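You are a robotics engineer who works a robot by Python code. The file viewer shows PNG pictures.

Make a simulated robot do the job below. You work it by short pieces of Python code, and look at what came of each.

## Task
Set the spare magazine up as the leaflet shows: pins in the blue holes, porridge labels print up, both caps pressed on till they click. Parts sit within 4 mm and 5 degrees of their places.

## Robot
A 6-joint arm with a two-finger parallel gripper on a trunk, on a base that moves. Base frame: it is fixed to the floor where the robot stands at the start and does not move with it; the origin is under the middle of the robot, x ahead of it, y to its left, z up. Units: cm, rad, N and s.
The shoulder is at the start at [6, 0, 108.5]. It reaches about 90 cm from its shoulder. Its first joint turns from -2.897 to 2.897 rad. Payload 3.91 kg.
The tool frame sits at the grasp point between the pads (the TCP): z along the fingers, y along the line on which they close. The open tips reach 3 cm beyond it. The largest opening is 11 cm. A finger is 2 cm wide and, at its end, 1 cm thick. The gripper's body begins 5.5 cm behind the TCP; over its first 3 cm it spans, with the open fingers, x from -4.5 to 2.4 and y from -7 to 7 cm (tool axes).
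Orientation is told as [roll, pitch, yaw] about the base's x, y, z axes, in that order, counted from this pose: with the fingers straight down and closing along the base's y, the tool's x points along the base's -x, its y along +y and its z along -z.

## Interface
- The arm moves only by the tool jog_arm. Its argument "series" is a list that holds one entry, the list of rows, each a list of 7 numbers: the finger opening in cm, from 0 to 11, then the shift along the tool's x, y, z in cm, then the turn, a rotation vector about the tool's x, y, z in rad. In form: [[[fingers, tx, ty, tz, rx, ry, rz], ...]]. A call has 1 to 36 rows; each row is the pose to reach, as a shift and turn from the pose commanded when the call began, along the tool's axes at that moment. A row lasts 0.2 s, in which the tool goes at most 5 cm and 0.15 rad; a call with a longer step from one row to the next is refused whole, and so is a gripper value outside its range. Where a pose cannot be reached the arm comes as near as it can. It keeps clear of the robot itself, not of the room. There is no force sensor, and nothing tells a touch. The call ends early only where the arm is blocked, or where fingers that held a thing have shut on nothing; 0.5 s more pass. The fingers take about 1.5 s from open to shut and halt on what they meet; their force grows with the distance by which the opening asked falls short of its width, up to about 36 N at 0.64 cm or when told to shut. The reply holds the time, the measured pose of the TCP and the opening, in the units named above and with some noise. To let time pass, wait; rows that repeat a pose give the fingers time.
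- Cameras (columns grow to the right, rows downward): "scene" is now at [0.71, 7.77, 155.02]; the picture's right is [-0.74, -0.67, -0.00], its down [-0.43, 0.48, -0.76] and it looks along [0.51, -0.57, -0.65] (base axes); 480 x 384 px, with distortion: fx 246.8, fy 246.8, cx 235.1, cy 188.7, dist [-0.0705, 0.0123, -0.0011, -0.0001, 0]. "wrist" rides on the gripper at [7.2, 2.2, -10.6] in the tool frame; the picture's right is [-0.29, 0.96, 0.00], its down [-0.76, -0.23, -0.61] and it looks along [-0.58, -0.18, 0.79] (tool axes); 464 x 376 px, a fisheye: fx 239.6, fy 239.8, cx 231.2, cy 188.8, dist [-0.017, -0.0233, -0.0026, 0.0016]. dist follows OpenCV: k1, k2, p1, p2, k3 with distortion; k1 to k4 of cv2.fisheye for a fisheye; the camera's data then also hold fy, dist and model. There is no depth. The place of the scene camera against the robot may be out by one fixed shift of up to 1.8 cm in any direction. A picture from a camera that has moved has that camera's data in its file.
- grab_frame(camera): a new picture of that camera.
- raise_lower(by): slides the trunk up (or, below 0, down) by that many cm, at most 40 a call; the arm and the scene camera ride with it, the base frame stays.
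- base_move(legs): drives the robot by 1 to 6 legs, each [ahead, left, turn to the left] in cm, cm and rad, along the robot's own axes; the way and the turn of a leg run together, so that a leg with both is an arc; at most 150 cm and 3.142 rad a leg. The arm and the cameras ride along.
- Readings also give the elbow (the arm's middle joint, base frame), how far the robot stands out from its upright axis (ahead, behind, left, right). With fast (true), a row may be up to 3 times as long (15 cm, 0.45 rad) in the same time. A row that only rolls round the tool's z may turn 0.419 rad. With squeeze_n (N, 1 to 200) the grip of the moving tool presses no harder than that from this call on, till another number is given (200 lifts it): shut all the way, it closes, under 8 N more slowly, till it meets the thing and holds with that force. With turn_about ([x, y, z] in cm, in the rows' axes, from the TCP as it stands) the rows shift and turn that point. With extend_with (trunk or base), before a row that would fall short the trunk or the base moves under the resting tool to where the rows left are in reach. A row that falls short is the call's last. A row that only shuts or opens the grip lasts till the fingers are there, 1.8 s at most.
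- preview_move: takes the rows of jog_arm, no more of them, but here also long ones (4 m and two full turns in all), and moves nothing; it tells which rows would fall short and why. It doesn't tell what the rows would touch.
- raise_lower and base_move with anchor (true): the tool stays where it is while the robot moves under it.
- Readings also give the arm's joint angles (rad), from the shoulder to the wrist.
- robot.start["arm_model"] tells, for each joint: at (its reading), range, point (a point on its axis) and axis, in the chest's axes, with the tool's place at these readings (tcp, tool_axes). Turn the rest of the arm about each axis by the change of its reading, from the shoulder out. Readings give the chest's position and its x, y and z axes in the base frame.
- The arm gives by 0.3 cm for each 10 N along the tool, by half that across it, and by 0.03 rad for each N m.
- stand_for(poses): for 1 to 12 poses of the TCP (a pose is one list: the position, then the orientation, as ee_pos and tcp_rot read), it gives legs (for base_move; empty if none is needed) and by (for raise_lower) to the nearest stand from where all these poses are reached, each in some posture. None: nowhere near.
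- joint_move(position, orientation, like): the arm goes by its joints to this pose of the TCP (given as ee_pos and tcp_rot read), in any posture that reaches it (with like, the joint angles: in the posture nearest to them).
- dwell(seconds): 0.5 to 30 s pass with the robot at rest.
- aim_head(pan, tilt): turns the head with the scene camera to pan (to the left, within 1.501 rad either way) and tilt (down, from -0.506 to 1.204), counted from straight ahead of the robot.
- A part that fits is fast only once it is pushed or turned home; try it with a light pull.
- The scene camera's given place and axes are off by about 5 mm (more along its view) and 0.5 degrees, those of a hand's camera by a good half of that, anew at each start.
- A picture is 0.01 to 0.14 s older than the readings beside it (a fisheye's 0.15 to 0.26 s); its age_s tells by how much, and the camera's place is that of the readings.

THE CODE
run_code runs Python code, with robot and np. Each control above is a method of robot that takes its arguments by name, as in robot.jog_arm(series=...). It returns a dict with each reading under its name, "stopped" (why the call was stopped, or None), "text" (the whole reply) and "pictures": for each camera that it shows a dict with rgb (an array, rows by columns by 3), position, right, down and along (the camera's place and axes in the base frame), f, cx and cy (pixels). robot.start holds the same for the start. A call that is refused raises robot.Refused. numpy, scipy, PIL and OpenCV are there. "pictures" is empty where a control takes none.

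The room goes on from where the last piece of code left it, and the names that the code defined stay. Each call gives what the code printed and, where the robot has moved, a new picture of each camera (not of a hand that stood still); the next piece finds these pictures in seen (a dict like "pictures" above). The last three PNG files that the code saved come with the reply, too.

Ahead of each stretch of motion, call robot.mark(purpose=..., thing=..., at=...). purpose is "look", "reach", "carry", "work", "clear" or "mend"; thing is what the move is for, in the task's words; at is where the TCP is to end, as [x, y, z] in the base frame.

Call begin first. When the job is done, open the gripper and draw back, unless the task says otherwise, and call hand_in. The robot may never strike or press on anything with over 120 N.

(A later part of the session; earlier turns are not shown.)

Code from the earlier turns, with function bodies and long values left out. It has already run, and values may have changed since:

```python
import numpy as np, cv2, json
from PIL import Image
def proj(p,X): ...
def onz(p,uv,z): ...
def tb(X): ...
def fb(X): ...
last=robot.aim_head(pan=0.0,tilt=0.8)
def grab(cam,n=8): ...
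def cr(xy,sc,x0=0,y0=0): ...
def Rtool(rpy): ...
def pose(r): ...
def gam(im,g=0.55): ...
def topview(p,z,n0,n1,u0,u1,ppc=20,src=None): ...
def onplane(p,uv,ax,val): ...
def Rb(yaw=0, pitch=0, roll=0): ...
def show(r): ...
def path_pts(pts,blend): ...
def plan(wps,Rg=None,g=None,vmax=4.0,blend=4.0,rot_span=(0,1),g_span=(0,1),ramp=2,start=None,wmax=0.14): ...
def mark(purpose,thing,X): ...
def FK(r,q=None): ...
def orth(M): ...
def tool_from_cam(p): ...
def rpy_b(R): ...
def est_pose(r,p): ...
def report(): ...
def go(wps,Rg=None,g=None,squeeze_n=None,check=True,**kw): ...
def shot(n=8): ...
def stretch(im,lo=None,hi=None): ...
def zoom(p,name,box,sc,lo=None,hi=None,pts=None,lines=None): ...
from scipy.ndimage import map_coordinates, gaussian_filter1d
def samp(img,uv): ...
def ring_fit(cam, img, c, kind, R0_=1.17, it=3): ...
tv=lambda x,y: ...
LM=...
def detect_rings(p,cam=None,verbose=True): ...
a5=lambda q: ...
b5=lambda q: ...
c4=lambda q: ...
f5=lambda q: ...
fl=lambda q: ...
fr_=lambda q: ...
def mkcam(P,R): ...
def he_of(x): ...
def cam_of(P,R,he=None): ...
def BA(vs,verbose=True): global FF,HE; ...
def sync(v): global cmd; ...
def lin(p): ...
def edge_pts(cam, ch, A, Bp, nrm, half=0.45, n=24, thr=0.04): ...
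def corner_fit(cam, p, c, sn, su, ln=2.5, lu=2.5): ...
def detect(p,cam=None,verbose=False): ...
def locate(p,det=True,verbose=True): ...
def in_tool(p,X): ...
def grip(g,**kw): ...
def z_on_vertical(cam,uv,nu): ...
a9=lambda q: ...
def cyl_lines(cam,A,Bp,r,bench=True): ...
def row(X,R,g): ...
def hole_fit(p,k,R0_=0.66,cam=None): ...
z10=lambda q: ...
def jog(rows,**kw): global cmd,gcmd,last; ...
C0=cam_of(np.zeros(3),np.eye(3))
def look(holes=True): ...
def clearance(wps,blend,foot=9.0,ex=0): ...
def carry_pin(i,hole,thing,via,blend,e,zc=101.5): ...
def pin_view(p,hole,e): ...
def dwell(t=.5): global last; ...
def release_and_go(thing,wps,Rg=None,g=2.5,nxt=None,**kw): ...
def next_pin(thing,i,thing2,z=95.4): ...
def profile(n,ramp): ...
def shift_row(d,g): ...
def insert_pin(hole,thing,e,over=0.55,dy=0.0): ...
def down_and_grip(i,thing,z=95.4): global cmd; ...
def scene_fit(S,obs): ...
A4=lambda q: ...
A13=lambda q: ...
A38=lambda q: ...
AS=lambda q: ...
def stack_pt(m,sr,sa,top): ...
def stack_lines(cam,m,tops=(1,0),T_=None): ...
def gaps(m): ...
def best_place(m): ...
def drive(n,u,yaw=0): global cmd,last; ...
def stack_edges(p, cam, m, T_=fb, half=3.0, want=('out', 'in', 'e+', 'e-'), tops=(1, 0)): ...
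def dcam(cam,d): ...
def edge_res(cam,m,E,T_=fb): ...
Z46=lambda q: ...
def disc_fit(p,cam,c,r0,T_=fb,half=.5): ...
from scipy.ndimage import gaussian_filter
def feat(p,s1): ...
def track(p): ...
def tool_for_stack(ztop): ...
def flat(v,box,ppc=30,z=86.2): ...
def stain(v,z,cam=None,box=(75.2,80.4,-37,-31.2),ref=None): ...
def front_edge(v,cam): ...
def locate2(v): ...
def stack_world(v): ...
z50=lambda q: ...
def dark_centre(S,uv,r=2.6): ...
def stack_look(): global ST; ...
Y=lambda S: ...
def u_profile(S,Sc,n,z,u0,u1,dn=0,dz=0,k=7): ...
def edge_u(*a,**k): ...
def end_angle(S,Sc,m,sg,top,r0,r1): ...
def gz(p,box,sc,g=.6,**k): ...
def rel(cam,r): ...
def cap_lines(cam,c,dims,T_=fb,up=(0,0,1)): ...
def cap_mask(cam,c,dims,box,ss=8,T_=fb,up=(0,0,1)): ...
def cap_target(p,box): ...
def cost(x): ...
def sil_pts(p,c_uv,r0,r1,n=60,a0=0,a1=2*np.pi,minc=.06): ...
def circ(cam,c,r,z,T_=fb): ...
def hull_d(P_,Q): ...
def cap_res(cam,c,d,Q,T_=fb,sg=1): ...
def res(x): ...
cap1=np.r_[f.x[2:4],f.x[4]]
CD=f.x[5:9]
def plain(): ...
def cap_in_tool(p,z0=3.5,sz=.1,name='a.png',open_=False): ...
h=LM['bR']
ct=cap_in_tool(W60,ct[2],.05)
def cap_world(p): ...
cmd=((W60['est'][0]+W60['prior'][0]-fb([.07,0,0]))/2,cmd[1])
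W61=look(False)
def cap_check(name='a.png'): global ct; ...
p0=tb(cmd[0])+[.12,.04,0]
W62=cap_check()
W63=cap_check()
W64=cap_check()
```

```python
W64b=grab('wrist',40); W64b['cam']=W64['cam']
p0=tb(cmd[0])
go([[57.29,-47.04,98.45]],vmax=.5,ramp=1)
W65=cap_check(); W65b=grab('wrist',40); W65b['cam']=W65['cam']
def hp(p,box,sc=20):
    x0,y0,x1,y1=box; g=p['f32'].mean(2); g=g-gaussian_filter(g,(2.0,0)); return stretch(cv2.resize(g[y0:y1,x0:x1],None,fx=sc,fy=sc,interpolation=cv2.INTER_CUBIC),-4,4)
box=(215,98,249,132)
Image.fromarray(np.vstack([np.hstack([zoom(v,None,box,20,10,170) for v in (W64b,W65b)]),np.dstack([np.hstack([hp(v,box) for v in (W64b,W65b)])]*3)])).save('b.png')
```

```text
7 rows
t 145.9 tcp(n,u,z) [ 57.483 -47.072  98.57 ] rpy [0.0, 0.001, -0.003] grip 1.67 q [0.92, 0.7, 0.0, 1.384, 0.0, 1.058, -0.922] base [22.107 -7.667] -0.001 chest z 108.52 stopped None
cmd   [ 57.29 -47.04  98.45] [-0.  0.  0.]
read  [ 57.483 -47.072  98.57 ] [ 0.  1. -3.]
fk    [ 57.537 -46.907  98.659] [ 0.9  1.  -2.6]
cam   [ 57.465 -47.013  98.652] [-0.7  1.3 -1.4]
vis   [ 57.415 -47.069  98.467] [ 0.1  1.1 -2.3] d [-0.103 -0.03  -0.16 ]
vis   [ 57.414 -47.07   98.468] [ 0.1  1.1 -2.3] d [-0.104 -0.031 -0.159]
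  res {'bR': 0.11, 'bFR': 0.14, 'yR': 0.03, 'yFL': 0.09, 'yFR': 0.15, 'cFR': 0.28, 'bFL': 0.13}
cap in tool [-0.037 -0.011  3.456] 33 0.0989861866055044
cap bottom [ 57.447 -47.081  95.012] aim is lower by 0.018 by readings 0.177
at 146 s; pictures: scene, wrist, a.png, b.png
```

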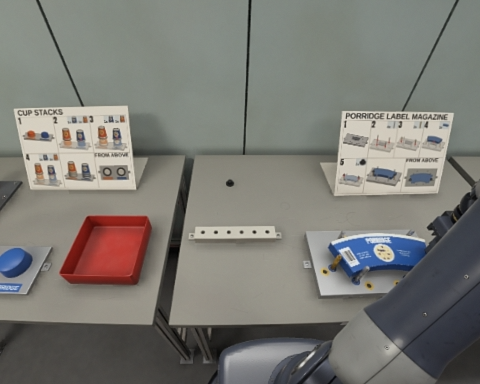

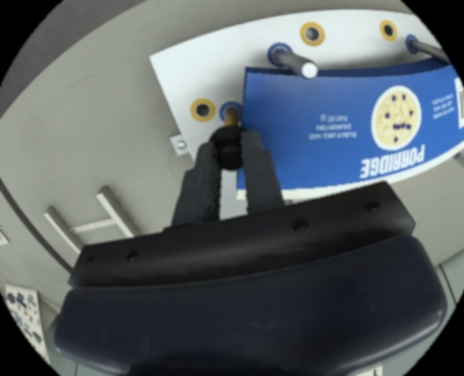

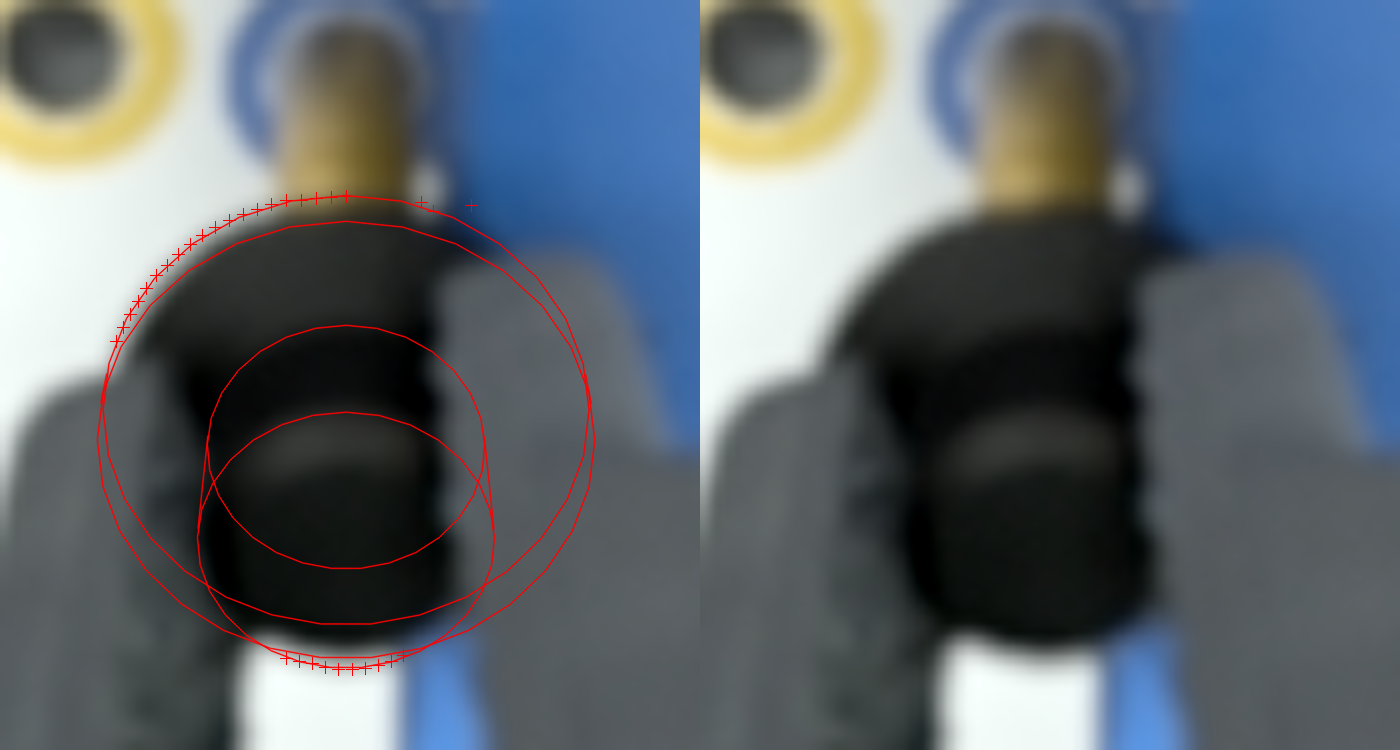

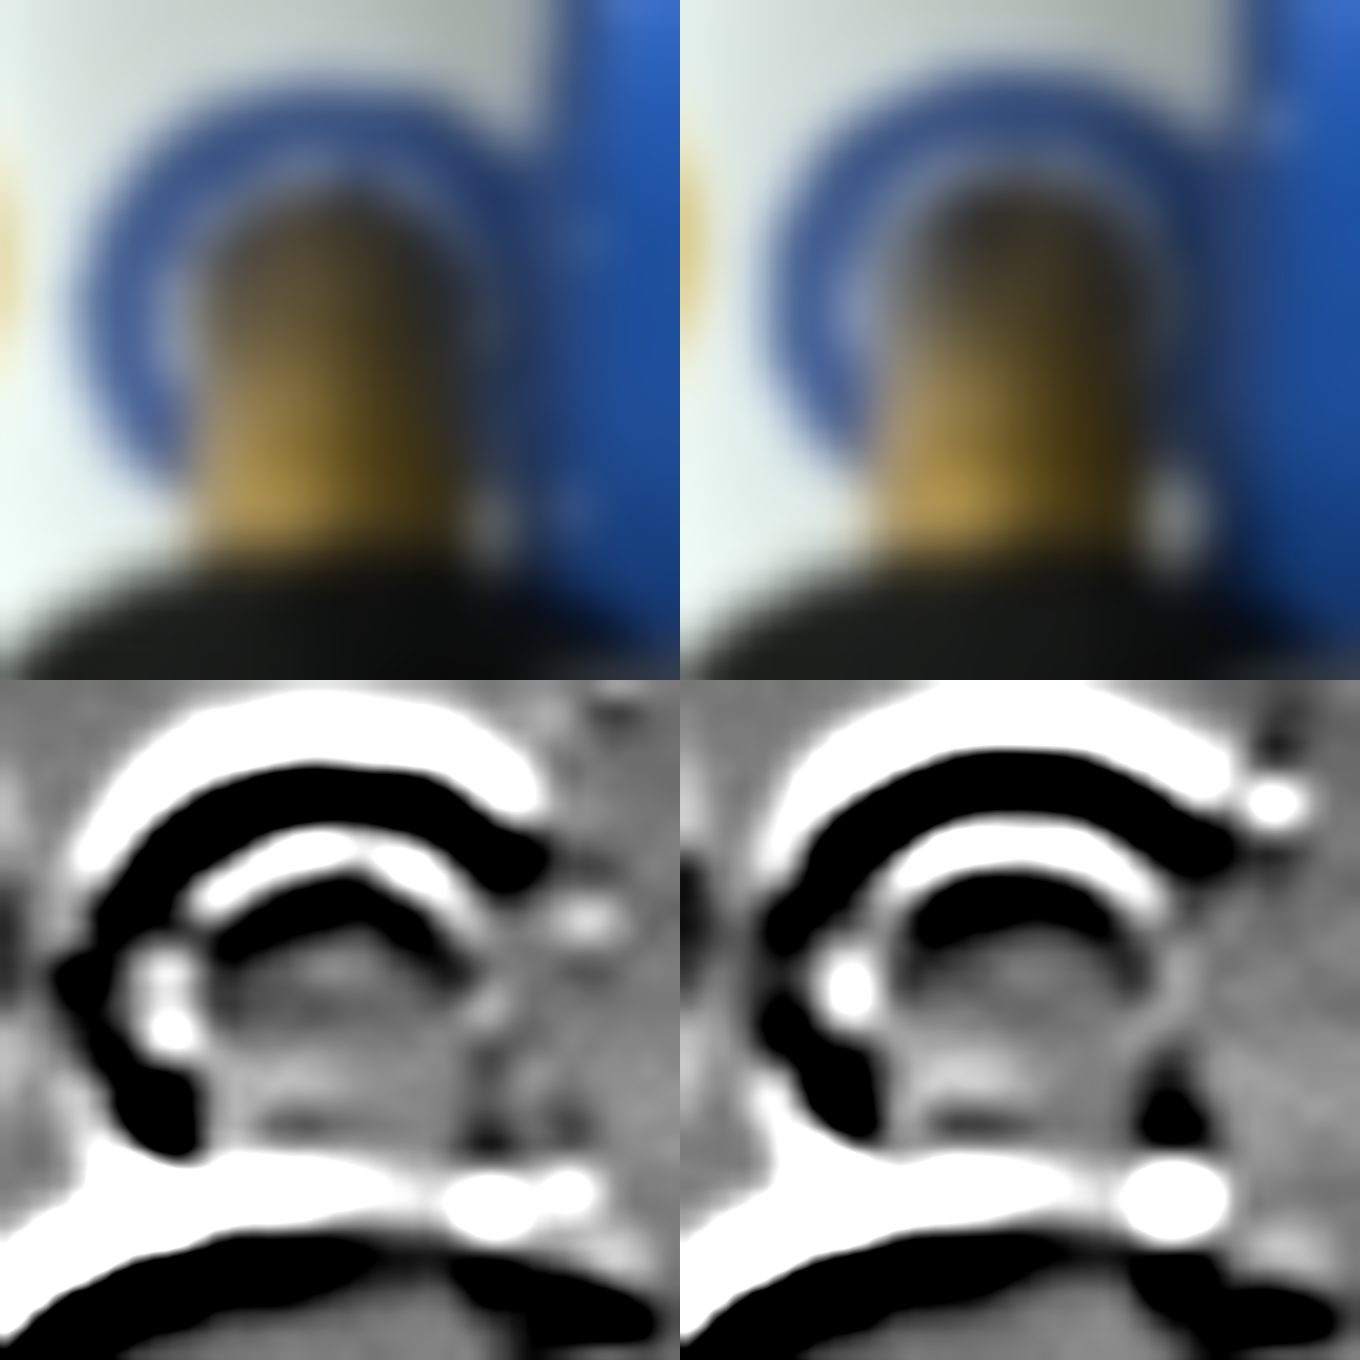

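```python
def pin_edges(p):
    L=lin(p); out=[]
    xs=np.arange(220,244,.02)
    for rows_ in ((122.3,124.3),):
        ys=np.linspace(*rows_,5); P_=np.stack(np.meshgrid(xs,ys),-1); v=samp(L[...,2],P_).mean(0); g=np.gradient(v); out.append(xs[g[:500].argmin()])
    for rows_ in ((112,115),(116,119),(120,123)):
        ys=np.linspace(*rows_,7); P_=np.stack(np.meshgrid(xs,ys),-1); v=samp(np.log(p['f32'][...,0]/p['f32'][...,2]),P_).mean(0); g=np.gradient(gaussian_filter1d(v,25))
        a=xs[100:450][g[100:450].argmax()]; b=xs[700:1050][g[700:1050].argmin()]; out+= [(a+b)/2]
    return np.array(out)
for nm,p in (('61',W61),('62',W62),('63',W63),('64',W64b),('65',W65b)):
    print(nm,pin_edges(p),'plate-fixed axis at z 86.4/88.6/92:',proj(p['cam'],fb([[h[0],h[1],z] for z in (86.4,88.6,92)]))[:,0])
print('tool-fixed',proj(C0,[[ct[0],ct[1],z] for z in (11.8,9.6,6.2)])[:,0])
Image.fromarray(np.hstack([zoom(v,None,(218,98,246,130),11,10,170) for v in (W61,W62,W63,W64b,W65b)])).save('a.png')
```

```text
code80:8: RuntimeWarning: divide by zero encountered in divide
  ys=np.linspace(*rows_,7); P_=np.stack(np.meshgrid(xs,ys),-1); v=samp(np.log(p['f32'][...,0]/p['f32'][...,2]),P_).mean(0); g=np.gradient(gaussian_filter1d(v,25))
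code80:8: RuntimeWarning: invalid value encountered in divide
  ys=np.linspace(*rows_,7); P_=np.stack(np.meshgrid(xs,ys),-1); v=samp(np.log(p['f32'][...,0]/p['f32'][...,2]),P_).mean(0); g=np.gradient(gaussian_filter1d(v,25))
code80:8: RuntimeWarning: divide by zero encountered in log
  ys=np.linspace(*rows_,7); P_=np.stack(np.meshgrid(xs,ys),-1); v=samp(np.log(p['f32'][...,0]/p['f32'][...,2]),P_).mean(0); g=np.gradient(gaussian_filter1d(v,25))
61 [224.5 228.  228.  228. ] plate-fixed axis at z 86.4/88.6/92: [231.751 231.833 231.994]
62 [222.22 228.   228.   228.  ] plate-fixed axis at z 86.4/88.6/92: [230.624 230.499 230.254]
63 [222.92 228.   228.   228.  ] plate-fixed axis at z 86.4/88.6/92: [230.93  230.843 230.672]
64 [223.4 228.  228.  228. ] plate-fixed axis at z 86.4/88.6/92: [231.185 231.11  230.96 ]
65 [223.56 228.   228.   228.  ] plate-fixed axis at z 86.4/88.6/92: [231.34  231.342 231.345]
tool-fixed [231.174 231.167 231.152]
at 146 s; pictures: a.png
```

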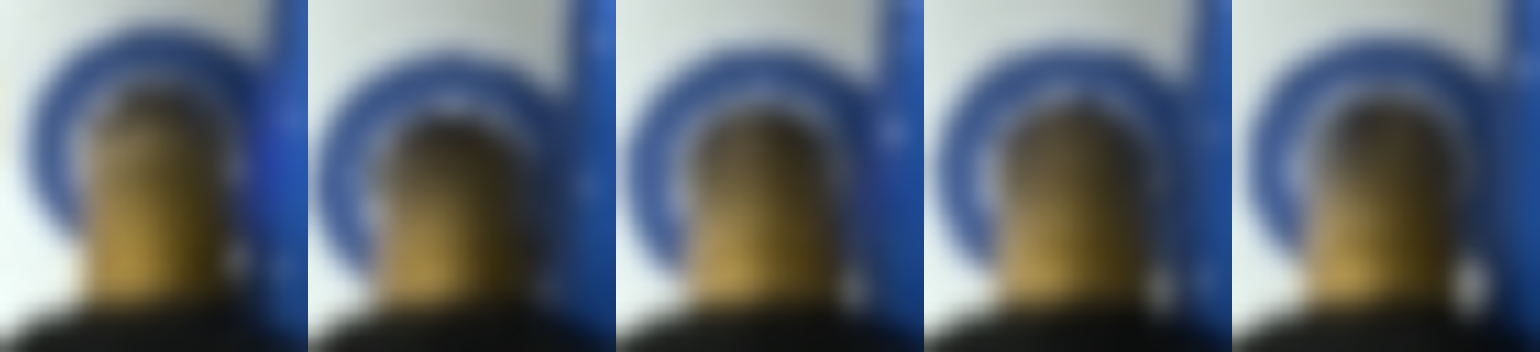

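```python
mark('work','cap',[57.3,-47.03,98.17])
go([[57.22,-47.03,96.8]],vmax=.5,ramp=1)
W66=cap_check('c.png')
assert abs(W66['est'][0][2]-98.17)<.08
p0=tb(cmd[0])
release_and_go('cap',[[p0[0],p0[1],104]],g=4.2,vmax=3,ramp=1)
W67=look(False); locate(W67)
Image.fromarray(np.hstack([gz(W67,(191,80,271,160),9,lines=cap_lines(W67['cam'],[h[0],h[1],94.70],CD)),gz(W67,(191,80,271,160),9)])).save('b.png')
mark('reach','cap',cap1+[0,0,3.5])
go([[72,-25,104],cap1+[0,0,9],cap1+[0,0,6]],Rb(),vmax=3.8,blend=[10,(8,3)],ramp=3)
W68=plain(); print(in_tool(W68,cap1))
Image.fromarray(gz(W68,(191,90,271,170),9,lines=cap_lines(W68['cam'],cap1,CD))).save('a.png')
```

```text
6 rows
t 147.2 tcp(n,u,z) [ 57.354 -46.823  98.12 ] rpy [-0.003, -0.006, -0.004] grip 1.67 q [0.923, 0.707, 0.0, 1.391, 0.002, 1.04, -0.925] base [22.103 -7.658] -0.001 chest z 108.45 stopped None
cmd   [ 57.22 -47.03  96.8 ] [-0.  0.  0.]
read  [ 57.354 -46.823  98.12 ] [-3. -6. -4.]
fk    [ 57.312 -46.855  98.131] [-2.4 -3.8 -3.6]
cam   [ 57.453 -47.053  98.194] [-4.1 -6.2 -2.2]
vis   [ 57.368 -47.007  98.15 ] [-3.3 -5.3 -2.5] d [-0.046 -0.085  0.001]
vis   [ 57.367 -47.007  98.144] [-3.3 -5.4 -2.5] d [-0.047 -0.084 -0.004]
  res {'bR': 0.07, 'bFL': 0.38, 'bFR': 0.07, 'yR': 0.27, 'yFL': 0.13, 'yFR': 0.07, 'cFR': 0.13}
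cap in tool [-0.032 -0.005  3.44 ] 33 0.09164372095757756
cap bottom [ 57.417 -47.024  94.704] aim is lower by 1.344 by readings 1.348
t 148.1 tcp(n,u,z) [ 57.333 -46.966  98.26 ] rpy [-0.003, -0.006, -0.004] grip 4.15 q [0.923, 0.698, 0.0, 1.398, 0.002, 1.038, -0.927] base [22.107 -7.667] -0.001 chest z 108.41 stopped None
2 rows
t 149.1 tcp(n,u,z) [ 57.437 -46.95  104.12 ] rpy [-0.003, -0.006, -0.004] grip 4.15 q [0.922, 0.613, 0.0, 1.335, 0.002, 1.187, -0.925] base [22.107 -7.667] -0.001 chest z 108.42 stopped None
cmd   [ 57.22 -47.03 104.  ] [-0.  0.  0.]
read  [ 57.437 -46.95  104.12 ] [-3. -6. -4.]
fk    [ 57.347 -46.969 104.231] [-3.6 -4.7 -2.4]
cam   [ 57.279 -46.841 104.208] [-4.2 -5.3 -1.5]
vis   [ 57.324 -46.881 104.218] [-3.6 -5.4 -2.2] d [-0.011  0.048  0.032]
vis   [ 57.324 -46.881 104.217] [-3.6 -5.4 -2.2] d [-0.01   0.048  0.031]
  res {'bR': 0.05, 'bFR': 0.16, 'yR': 0.24, 'yFL': 0.12, 'yFR': 0.04, 'cFR': 0.01, 'cBR': 0.3}
23 rows
t 154.6 tcp(n,u,z) [93.805  7.613 92.15 ] rpy [0.002, 0.0, -0.002] grip 4.15 q [-0.236, 1.319, 0.0, 0.389, 0.002, 1.428, 0.232] base [22.107 -7.667] -0.001 chest z 108.37 stopped None
cmd   [93.684  7.562 92.022] [0. 0. 0.]
read  [93.805  7.613 92.15 ] [ 2.  0. -2.]
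fk    [93.794  7.668 92.177] [ 2.4 -3.4 -1. ]
cam   [93.754  7.705 92.204] [-0.9 -4.4 -0.9]
[ 0.116 -0.107  6.155]
at 155 s; pictures: scene, wrist, c.png, b.png, a.png
```

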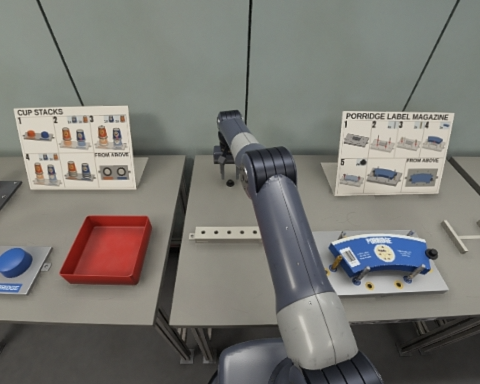

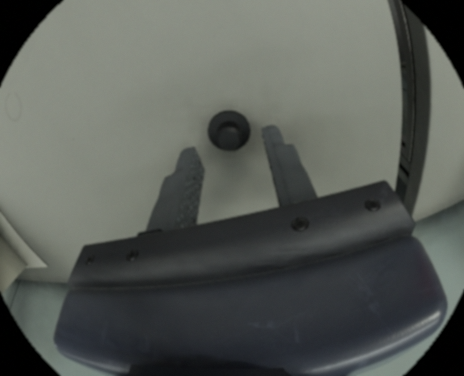

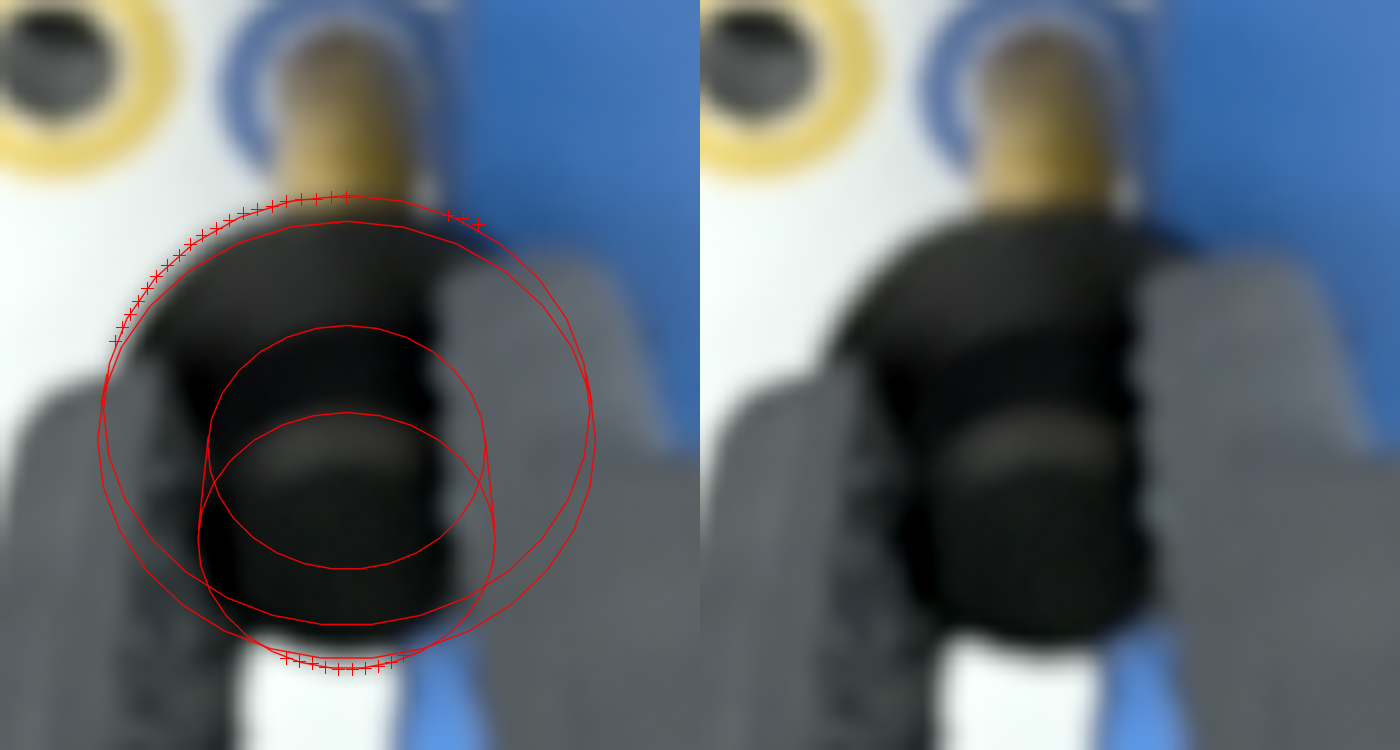

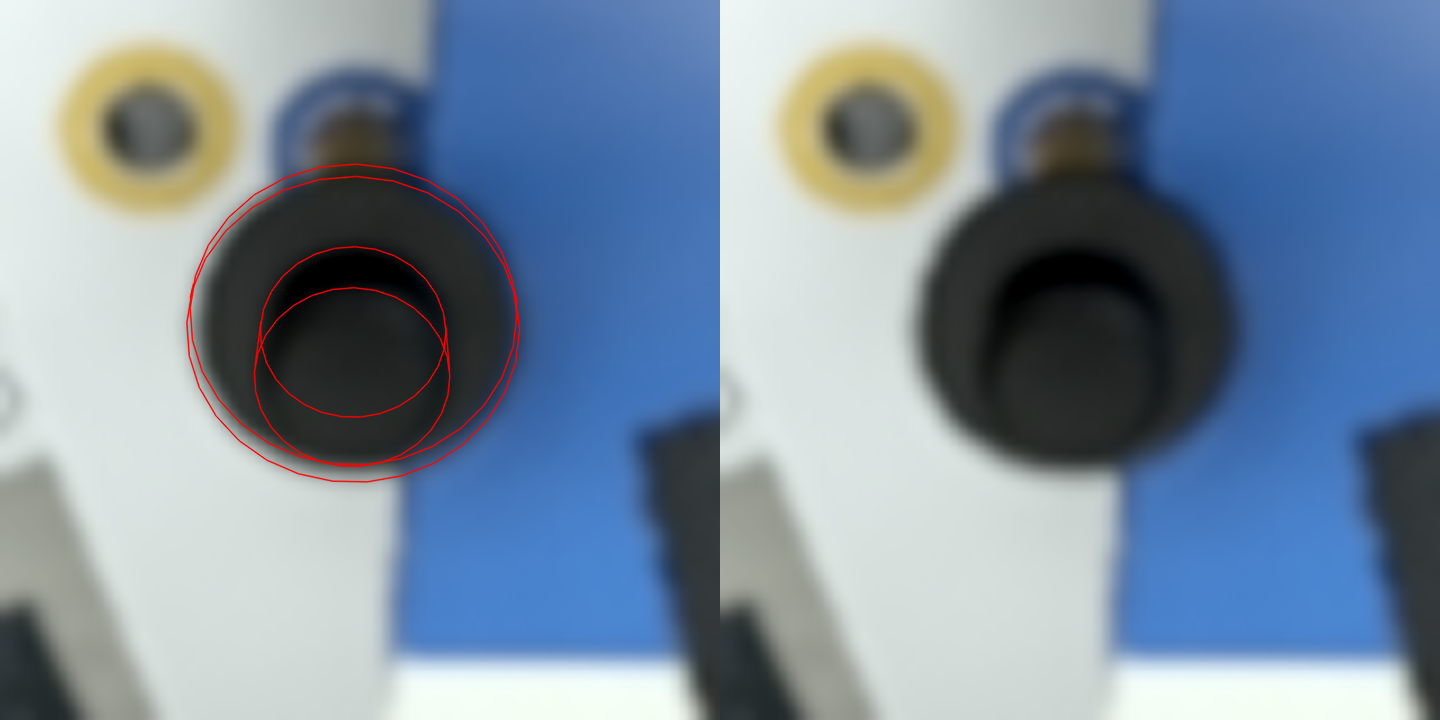

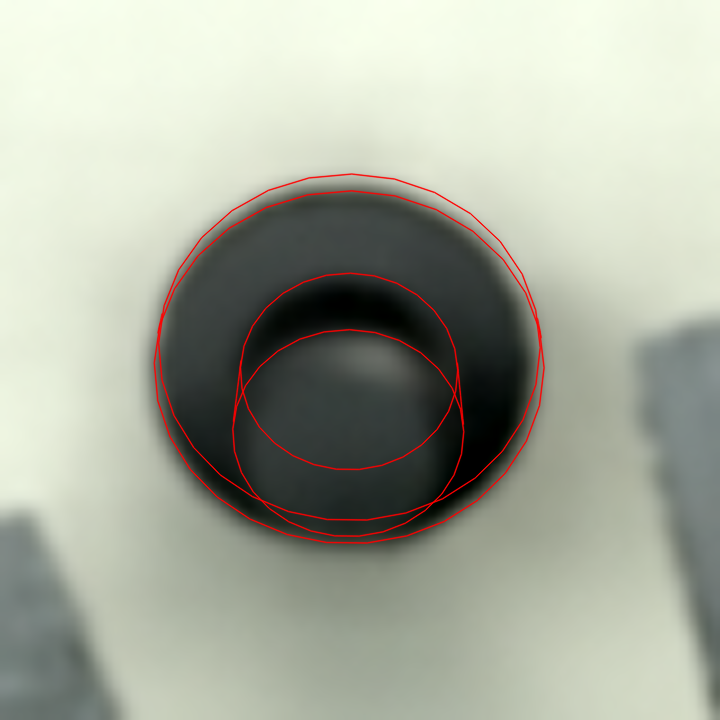

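```python
cmd=(W68['prior'][0].copy(),cmd[1]); tg=cap1+[.03,-.02,3.52]
go([tg+[0,0,1.4],tg],Rb(),g=3.6,vmax=1.1,ramp=1,blend=.5)
W69=plain(); e=in_tool(W69,cap1); print(e); ct=cap_in_tool(W69,e[2],.2,open_=True)
```

```text
5 rows
t 155.8 tcp(n,u,z) [93.663  7.423 89.48 ] rpy [0.0, 0.002, -0.002] grip 3.58 q [-0.232, 1.349, 0.0, 0.41, 0.0, 1.381, 0.23] base [22.107 -7.667] -0.001 chest z 108.37 stopped None
cmd   [93.714  7.542 89.542] [0. 0. 0.]
read  [93.663  7.423 89.48 ] [ 0.  2. -2.]
fk    [93.697  7.325 89.469] [-0.5  0.1 -2.7]
cam   [93.635  7.426 89.535] [ 0.8 -2.4 -2.3]
[-0.018  0.17   3.473]
cap in tool [0.008 0.215 3.673] 55 0.09841309695394429
at 156 s; pictures: scene, wrist, a.png
```

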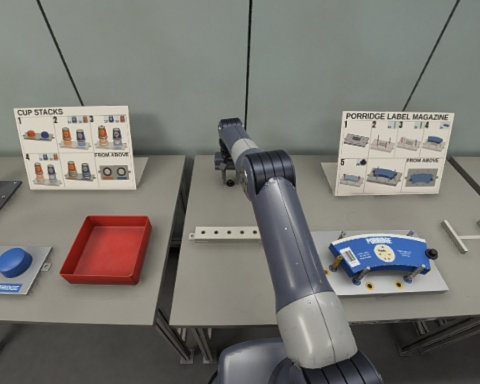

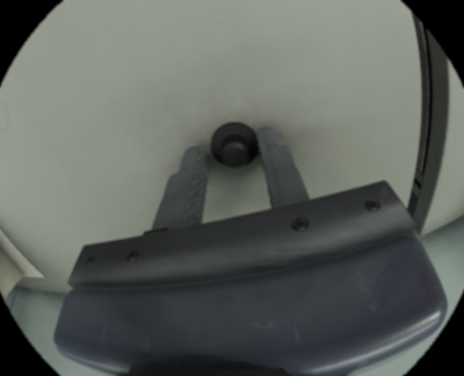

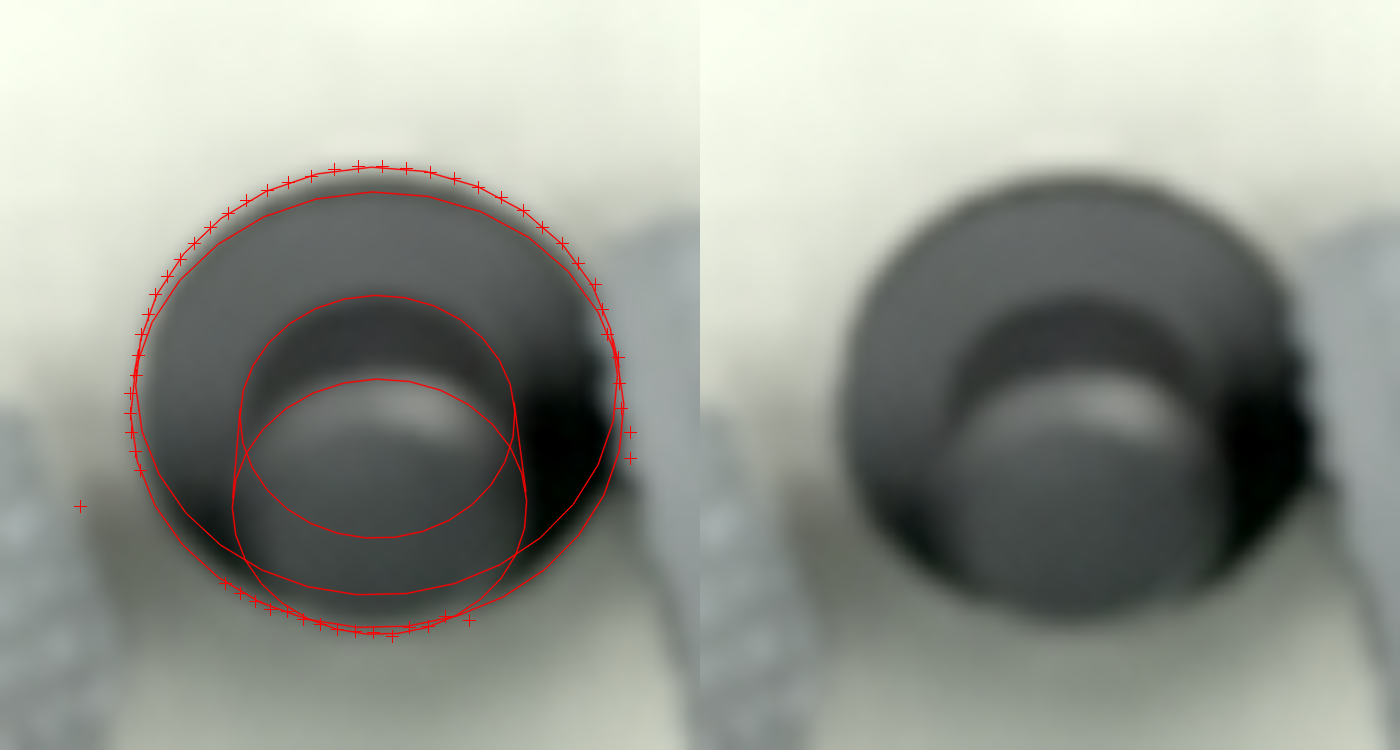

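```python
jog([shift_row([0,.12,-.06],2.8),shift_row([0,.19,-.12],2.3),shift_row([0,.19,-.12],0)])
W70=plain(); ct=cap_in_tool(W70,3.5,.15,name='c.png'); assert 1.55<last['grip_width']<1.85
cmd=(W70['est'][0].copy(),cmd[1]); p0=tb(cmd[0]); h=LM['bL']
mark('carry','cap',[h[0],h[1],98.17])
go([[p0[0]-1,p0[1]-.3,97],[h[0]+8,h[1]+6,105],[h[0]+ct[0],h[1],105],[h[0]+ct[0],h[1],103.8]],vmax=3.2,ramp=3,blend=[(6,8),(8,5),(3,1.2)])
W71=look(False); locate(W71); ct=cap_in_tool(W71,ct[2],.05)
zoom(W71,'b.png',(0,0,464,300),3,lines=cyl_lines(W71['cam'],[h[0],h[1],94.7],[h[0],h[1],95.56],.35)+cap_lines(W71['cam'],[*LM['bR'][:2],94.7],CD))
```

```text
t 156.9 tcp(n,u,z) [93.687  7.745 89.65 ] rpy [-0.003, 0.001, -0.003] grip 1.69 q [-0.236, 1.358, 0.0, 0.389, 0.0, 1.393, 0.234] base [22.107 -7.667] -0.001 chest z 108.37 stopped None
cmd   [93.714  7.732 89.422] [0. 0. 0.]
read  [93.687  7.745 89.65 ] [-3.  1. -3.]
fk    [93.838  7.634 89.545] [-0.5  0.  -2.7]
cam   [93.9    7.661 89.45 ] [-0.8  0.3 -3.7]
cap in tool [-0.013 -0.009  3.575] 40 0.08488504205089953
21 rows
t 162.0 tcp(n,u,z) [ 57.306 -21.255 103.6  ] rpy [-0.003, -0.001, -0.003] grip 1.69 q [0.426, 0.227, 0.0, 1.904, -0.002, 1.009, -0.428] base [22.107 -7.667] -0.001 chest z 108.46 stopped None
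cmd   [ 57.31  -21.266 103.8  ] [0. 0. 0.]
read  [ 57.306 -21.255 103.6  ] [-3. -1. -3.]
fk    [ 57.224 -21.266 103.707] [-2.4 -0.2 -1.6]
cam   [ 57.227 -21.261 103.642] [-1.7  0.3 -3. ]
vis   [ 57.18  -21.259 103.685] [-2.1 -0.2 -2.6] d [-0.065  0.033  0.035]
vis   [ 57.18  -21.26  103.684] [-2.1 -0.2 -2.6] d [-0.066  0.032  0.035]
  res {'bL': 0.17, 'bFL': 0.19, 'bFR': 0.08, 'yL': 0.19, 'yFL': 0.1, 'yFR': 0.02, 'cFL': 0.21, 'cFR': 0.24, 'rFR': 0.08, 'rBR': 0.02}
cap in tool [-0.032 -0.004  3.607] 40 0.13035717371033684
at 162 s; pictures: scene, wrist, c.png, a.png, b.png
```

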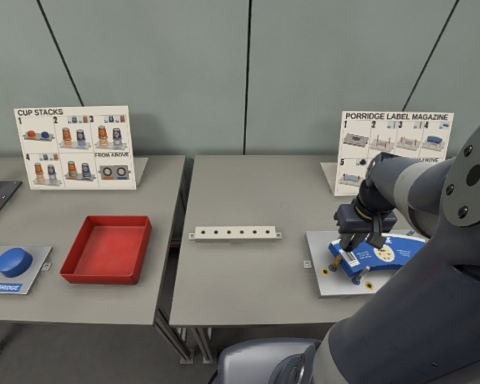

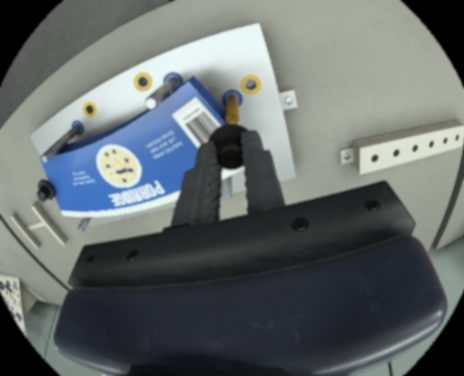

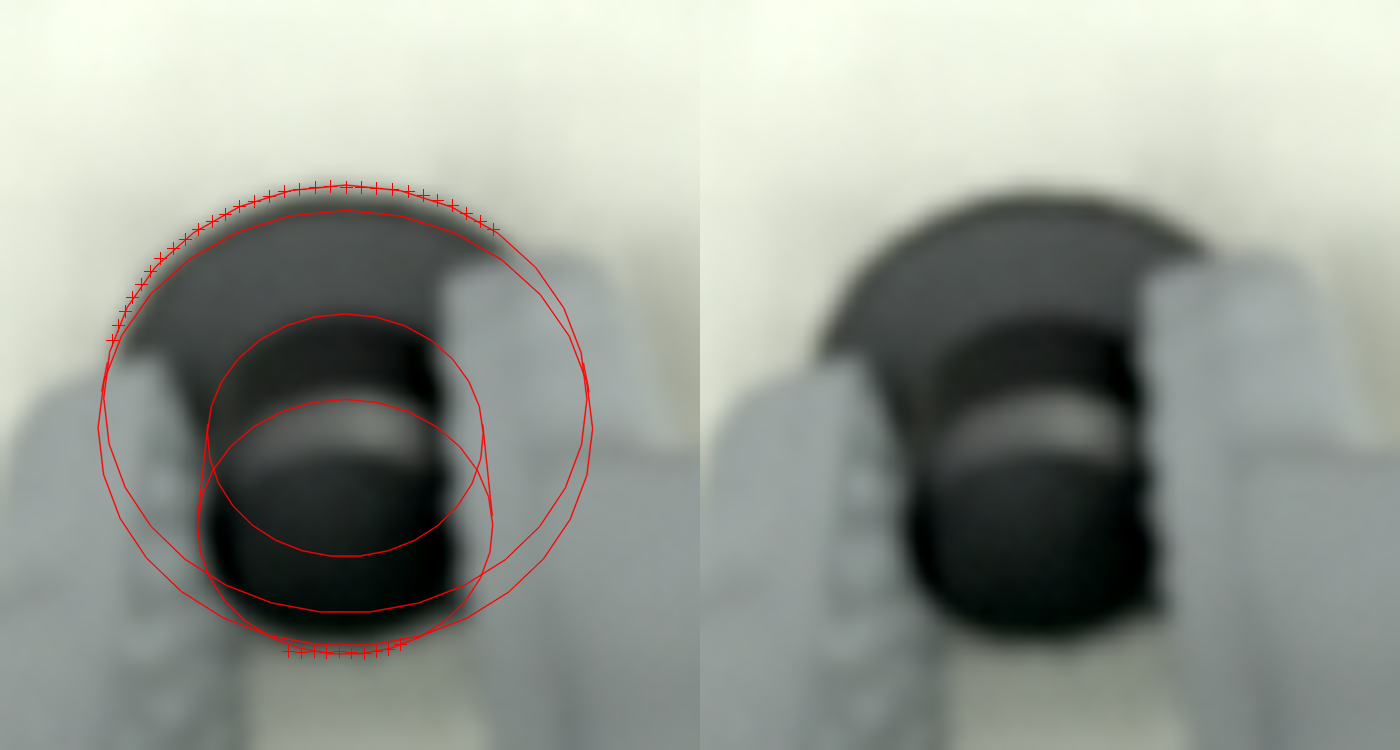

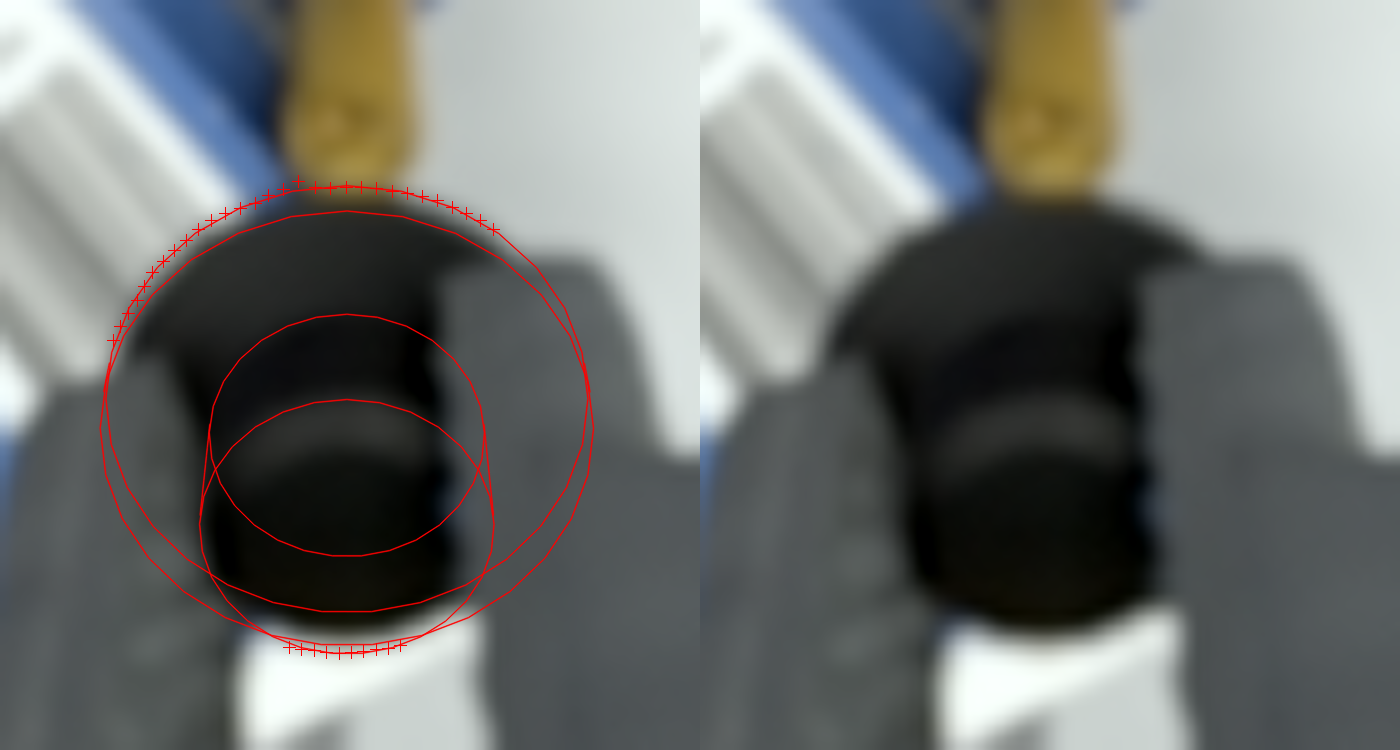

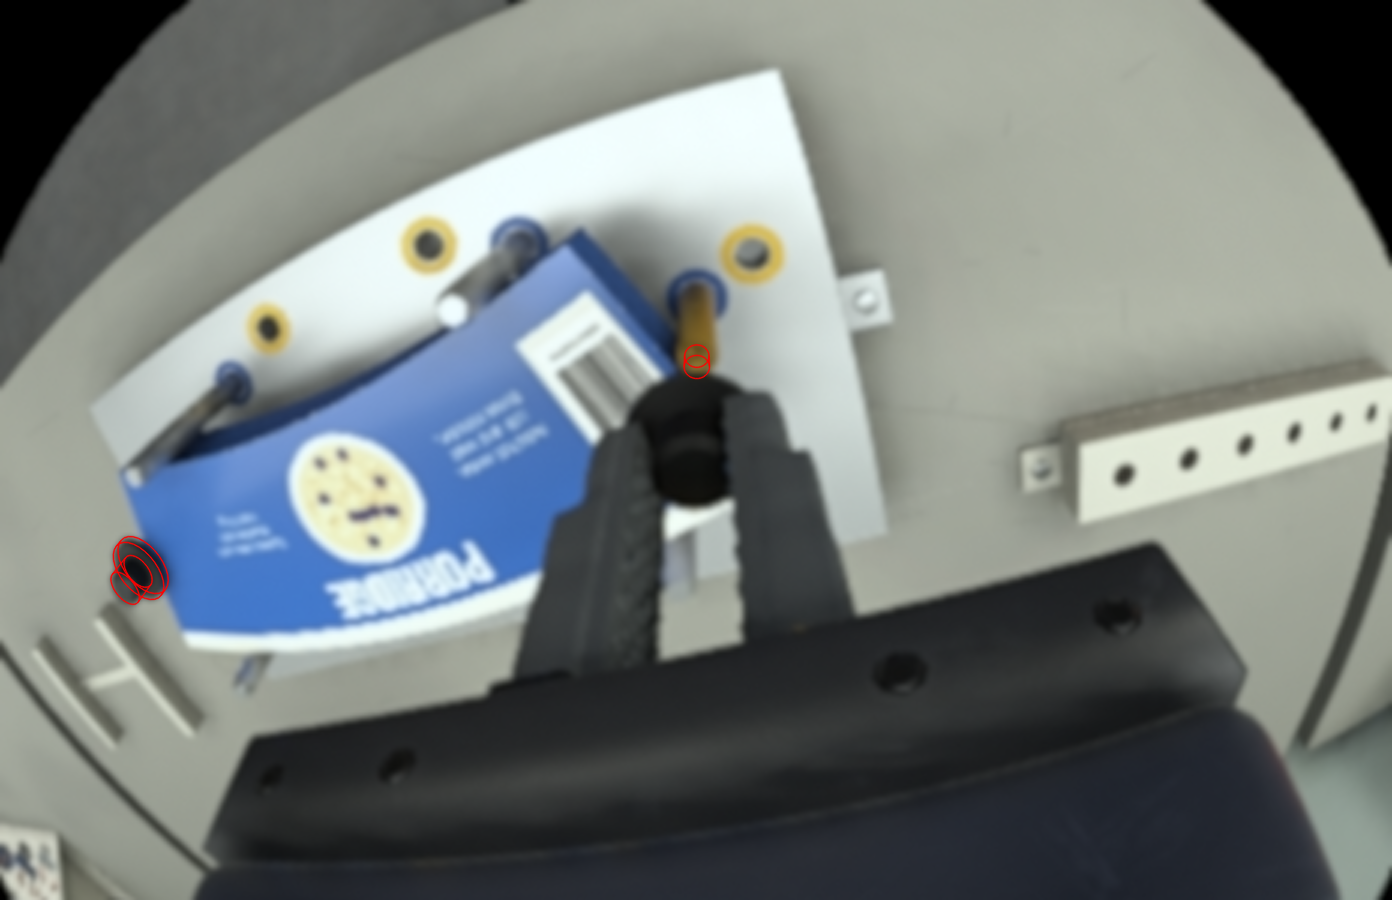

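```python
ct=np.array([-.022,-.006,3.59])
print('stub',tb(onz(W71['cam'],cr((350,172),10,197,105),95.56)),h)
cmd=((W71['est'][0]+W71['prior'][0]-fb([.05,0,0]))/2,cmd[1])
tg=np.array([h[0]+ct[0],h[1]-ct[1],99.65])
go([tg+[0,0,2],tg],vmax=1.5,ramp=1,blend=.5)
W72=look(False); locate(W72); c=cap_world(W72); print('cap',c,h); assert np.linalg.norm(c[:2]-h[:2])<.3
sync(W72); p0=tb(cmd[0])+np.r_[h[:2]-c[:2],0]
mark('work','cap',[p0[0],p0[1],98.29])
go([p0-[0,0,.15],[p0[0],p0[1],98.55]],vmax=.35,ramp=1,blend=.08)
W73=cap_check()
```

```text
stub [[ 57.31  -21.281  95.56 ]] [ 57.323 -21.266  88.551]
5 rows
t 163.1 tcp(n,u,z) [ 57.339 -21.206  99.67 ] rpy [-0.001, 0.001, -0.003] grip 1.69 q [0.426, 0.314, 0.0, 1.953, -0.002, 0.874, -0.428] base [22.107 -7.667] -0.001 chest z 108.46 stopped None
cmd   [ 57.301 -21.26   99.65 ] [0. 0. 0.]
read  [ 57.339 -21.206  99.67 ] [-1.  1. -3.]
fk    [ 57.315 -21.304  99.652] [-1.7  0.7 -1.4]
cam   [ 57.39  -21.249  99.553] [-1.1 -1.5 -2.4]
vis   [ 57.219 -21.283  99.876] [-1.3  0.3 -2.5] d [-0.13   0.028  0.251]
vis   [ 57.218 -21.282  99.877] [-1.3  0.3 -2.5] d [-0.13   0.03   0.252]
  res {'bL': 0.11, 'bFL': 0.47, 'yL': 0.18, 'yFL': 0.15, 'yFR': 0.14, 'cFL': 0.33, 'rFR': 0.13, 'bFR': 0.13}
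cap [ 57.239 -21.293  96.287] [ 57.323 -21.266  88.551]
6 rows
t 164.4 tcp(n,u,z) [ 57.414 -21.248  98.41 ] rpy [-0.003, 0.003, -0.003] grip 1.69 q [0.421, 0.346, 0.0, 1.965, -0.003, 0.833, -0.421] base [22.107 -7.667] -0.001 chest z 108.47 stopped None
cmd   [ 57.302 -21.255  98.55 ] [0. 0. 0.]
read  [ 57.414 -21.248  98.41 ] [-3.  3. -3.]
fk    [ 57.355 -21.171  98.358] [-1.2  3.6 -2.7]
cam   [ 57.381 -21.271  98.327] [-0.5  3.4 -1.2]
vis   [ 57.386 -21.219  98.386] [-1.1  3.2 -2.8] d [0.007 0.008 0.021]
vis   [ 57.386 -21.217  98.387] [-1.2  3.2 -2.8] d [0.008 0.01  0.022]
  res {'bL': 0.15, 'bFL': 0.11, 'bFR': 0.34, 'yL': 0.14, 'yFL': 0.14, 'yFR': 0.03, 'cFL': 0.25, 'cFR': 0.23, 'rFR': 0.14}
cap in tool [-0.023 -0.01   3.576] 26 0.11831457015893676
cap bottom [ 57.397 -21.232  94.811] aim is lower by -0.163 by readings -0.185
at 164 s; pictures: scene, wrist, a.png
```

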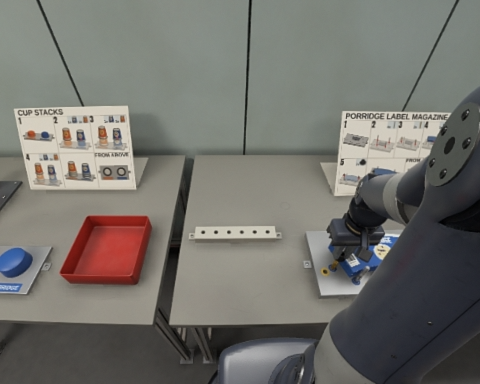

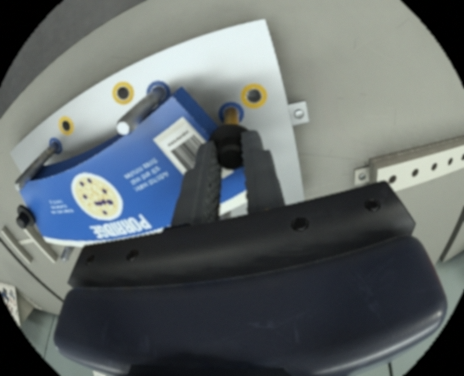

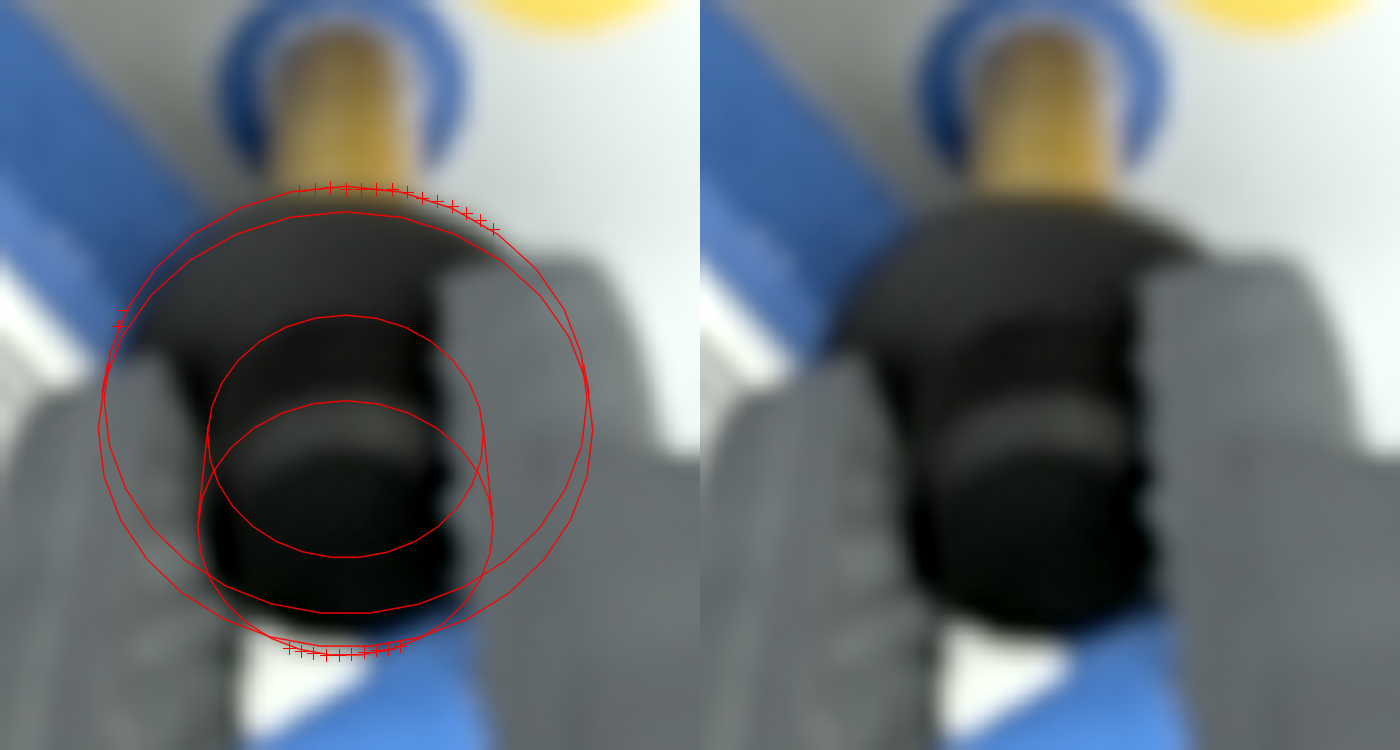

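```python
print(cmd)
mark('work','cap',[57.3,-21.26,98.29])
r=go([[57.23,-21.27,96.85]],vmax=.3,ramp=1)
cap_check()
```

```text
(array([ 42.616, -43.809,  98.55 ]), array([[-0.903,  0.43 , -0.   ],
       [ 0.43 ,  0.903, -0.   ],
       [ 0.   ,  0.   , -1.   ]]))
8 rows
t 166.1 tcp(n,u,z) [ 57.504 -21.205  98.23 ] rpy [-0.001, -0.007, -0.004] grip 1.69 q [0.424, 0.354, 0.0, 1.962, 0.002, 0.82, -0.426] base [22.107 -7.667] -0.001 chest z 108.46 stopped None
cmd   [ 57.23 -21.27  96.85] [0. 0. 0.]
read  [ 57.504 -21.205  98.23 ] [-1. -7. -4.]
fk    [ 57.669 -21.263  98.222] [-1.8 -6.8 -3.9]
cam   [ 57.454 -21.41   98.319] [-0.7 -5.2 -4.1]
vis   [ 57.459 -21.272  98.252] [-1.3 -6.  -3.6] d [-0.067  0.054 -0.005]
vis   [ 57.461 -21.27   98.251] [-1.4 -6.  -3.6] d [-0.064  0.055 -0.006]
  res {'bFL': 0.27, 'bFR': 0.1, 'yL': 0.28, 'yFL': 0.18, 'yFR': 0.13, 'cFL': 0.24, 'cFR': 0.11, 'rFR': 0.28}
cap in tool [-0.016 -0.03   3.527] 27 0.16142698388068766
cap bottom [ 57.498 -21.305  94.724] aim is lower by 1.401 by readings 1.407
at 166 s; pictures: scene, wrist, a.png
```

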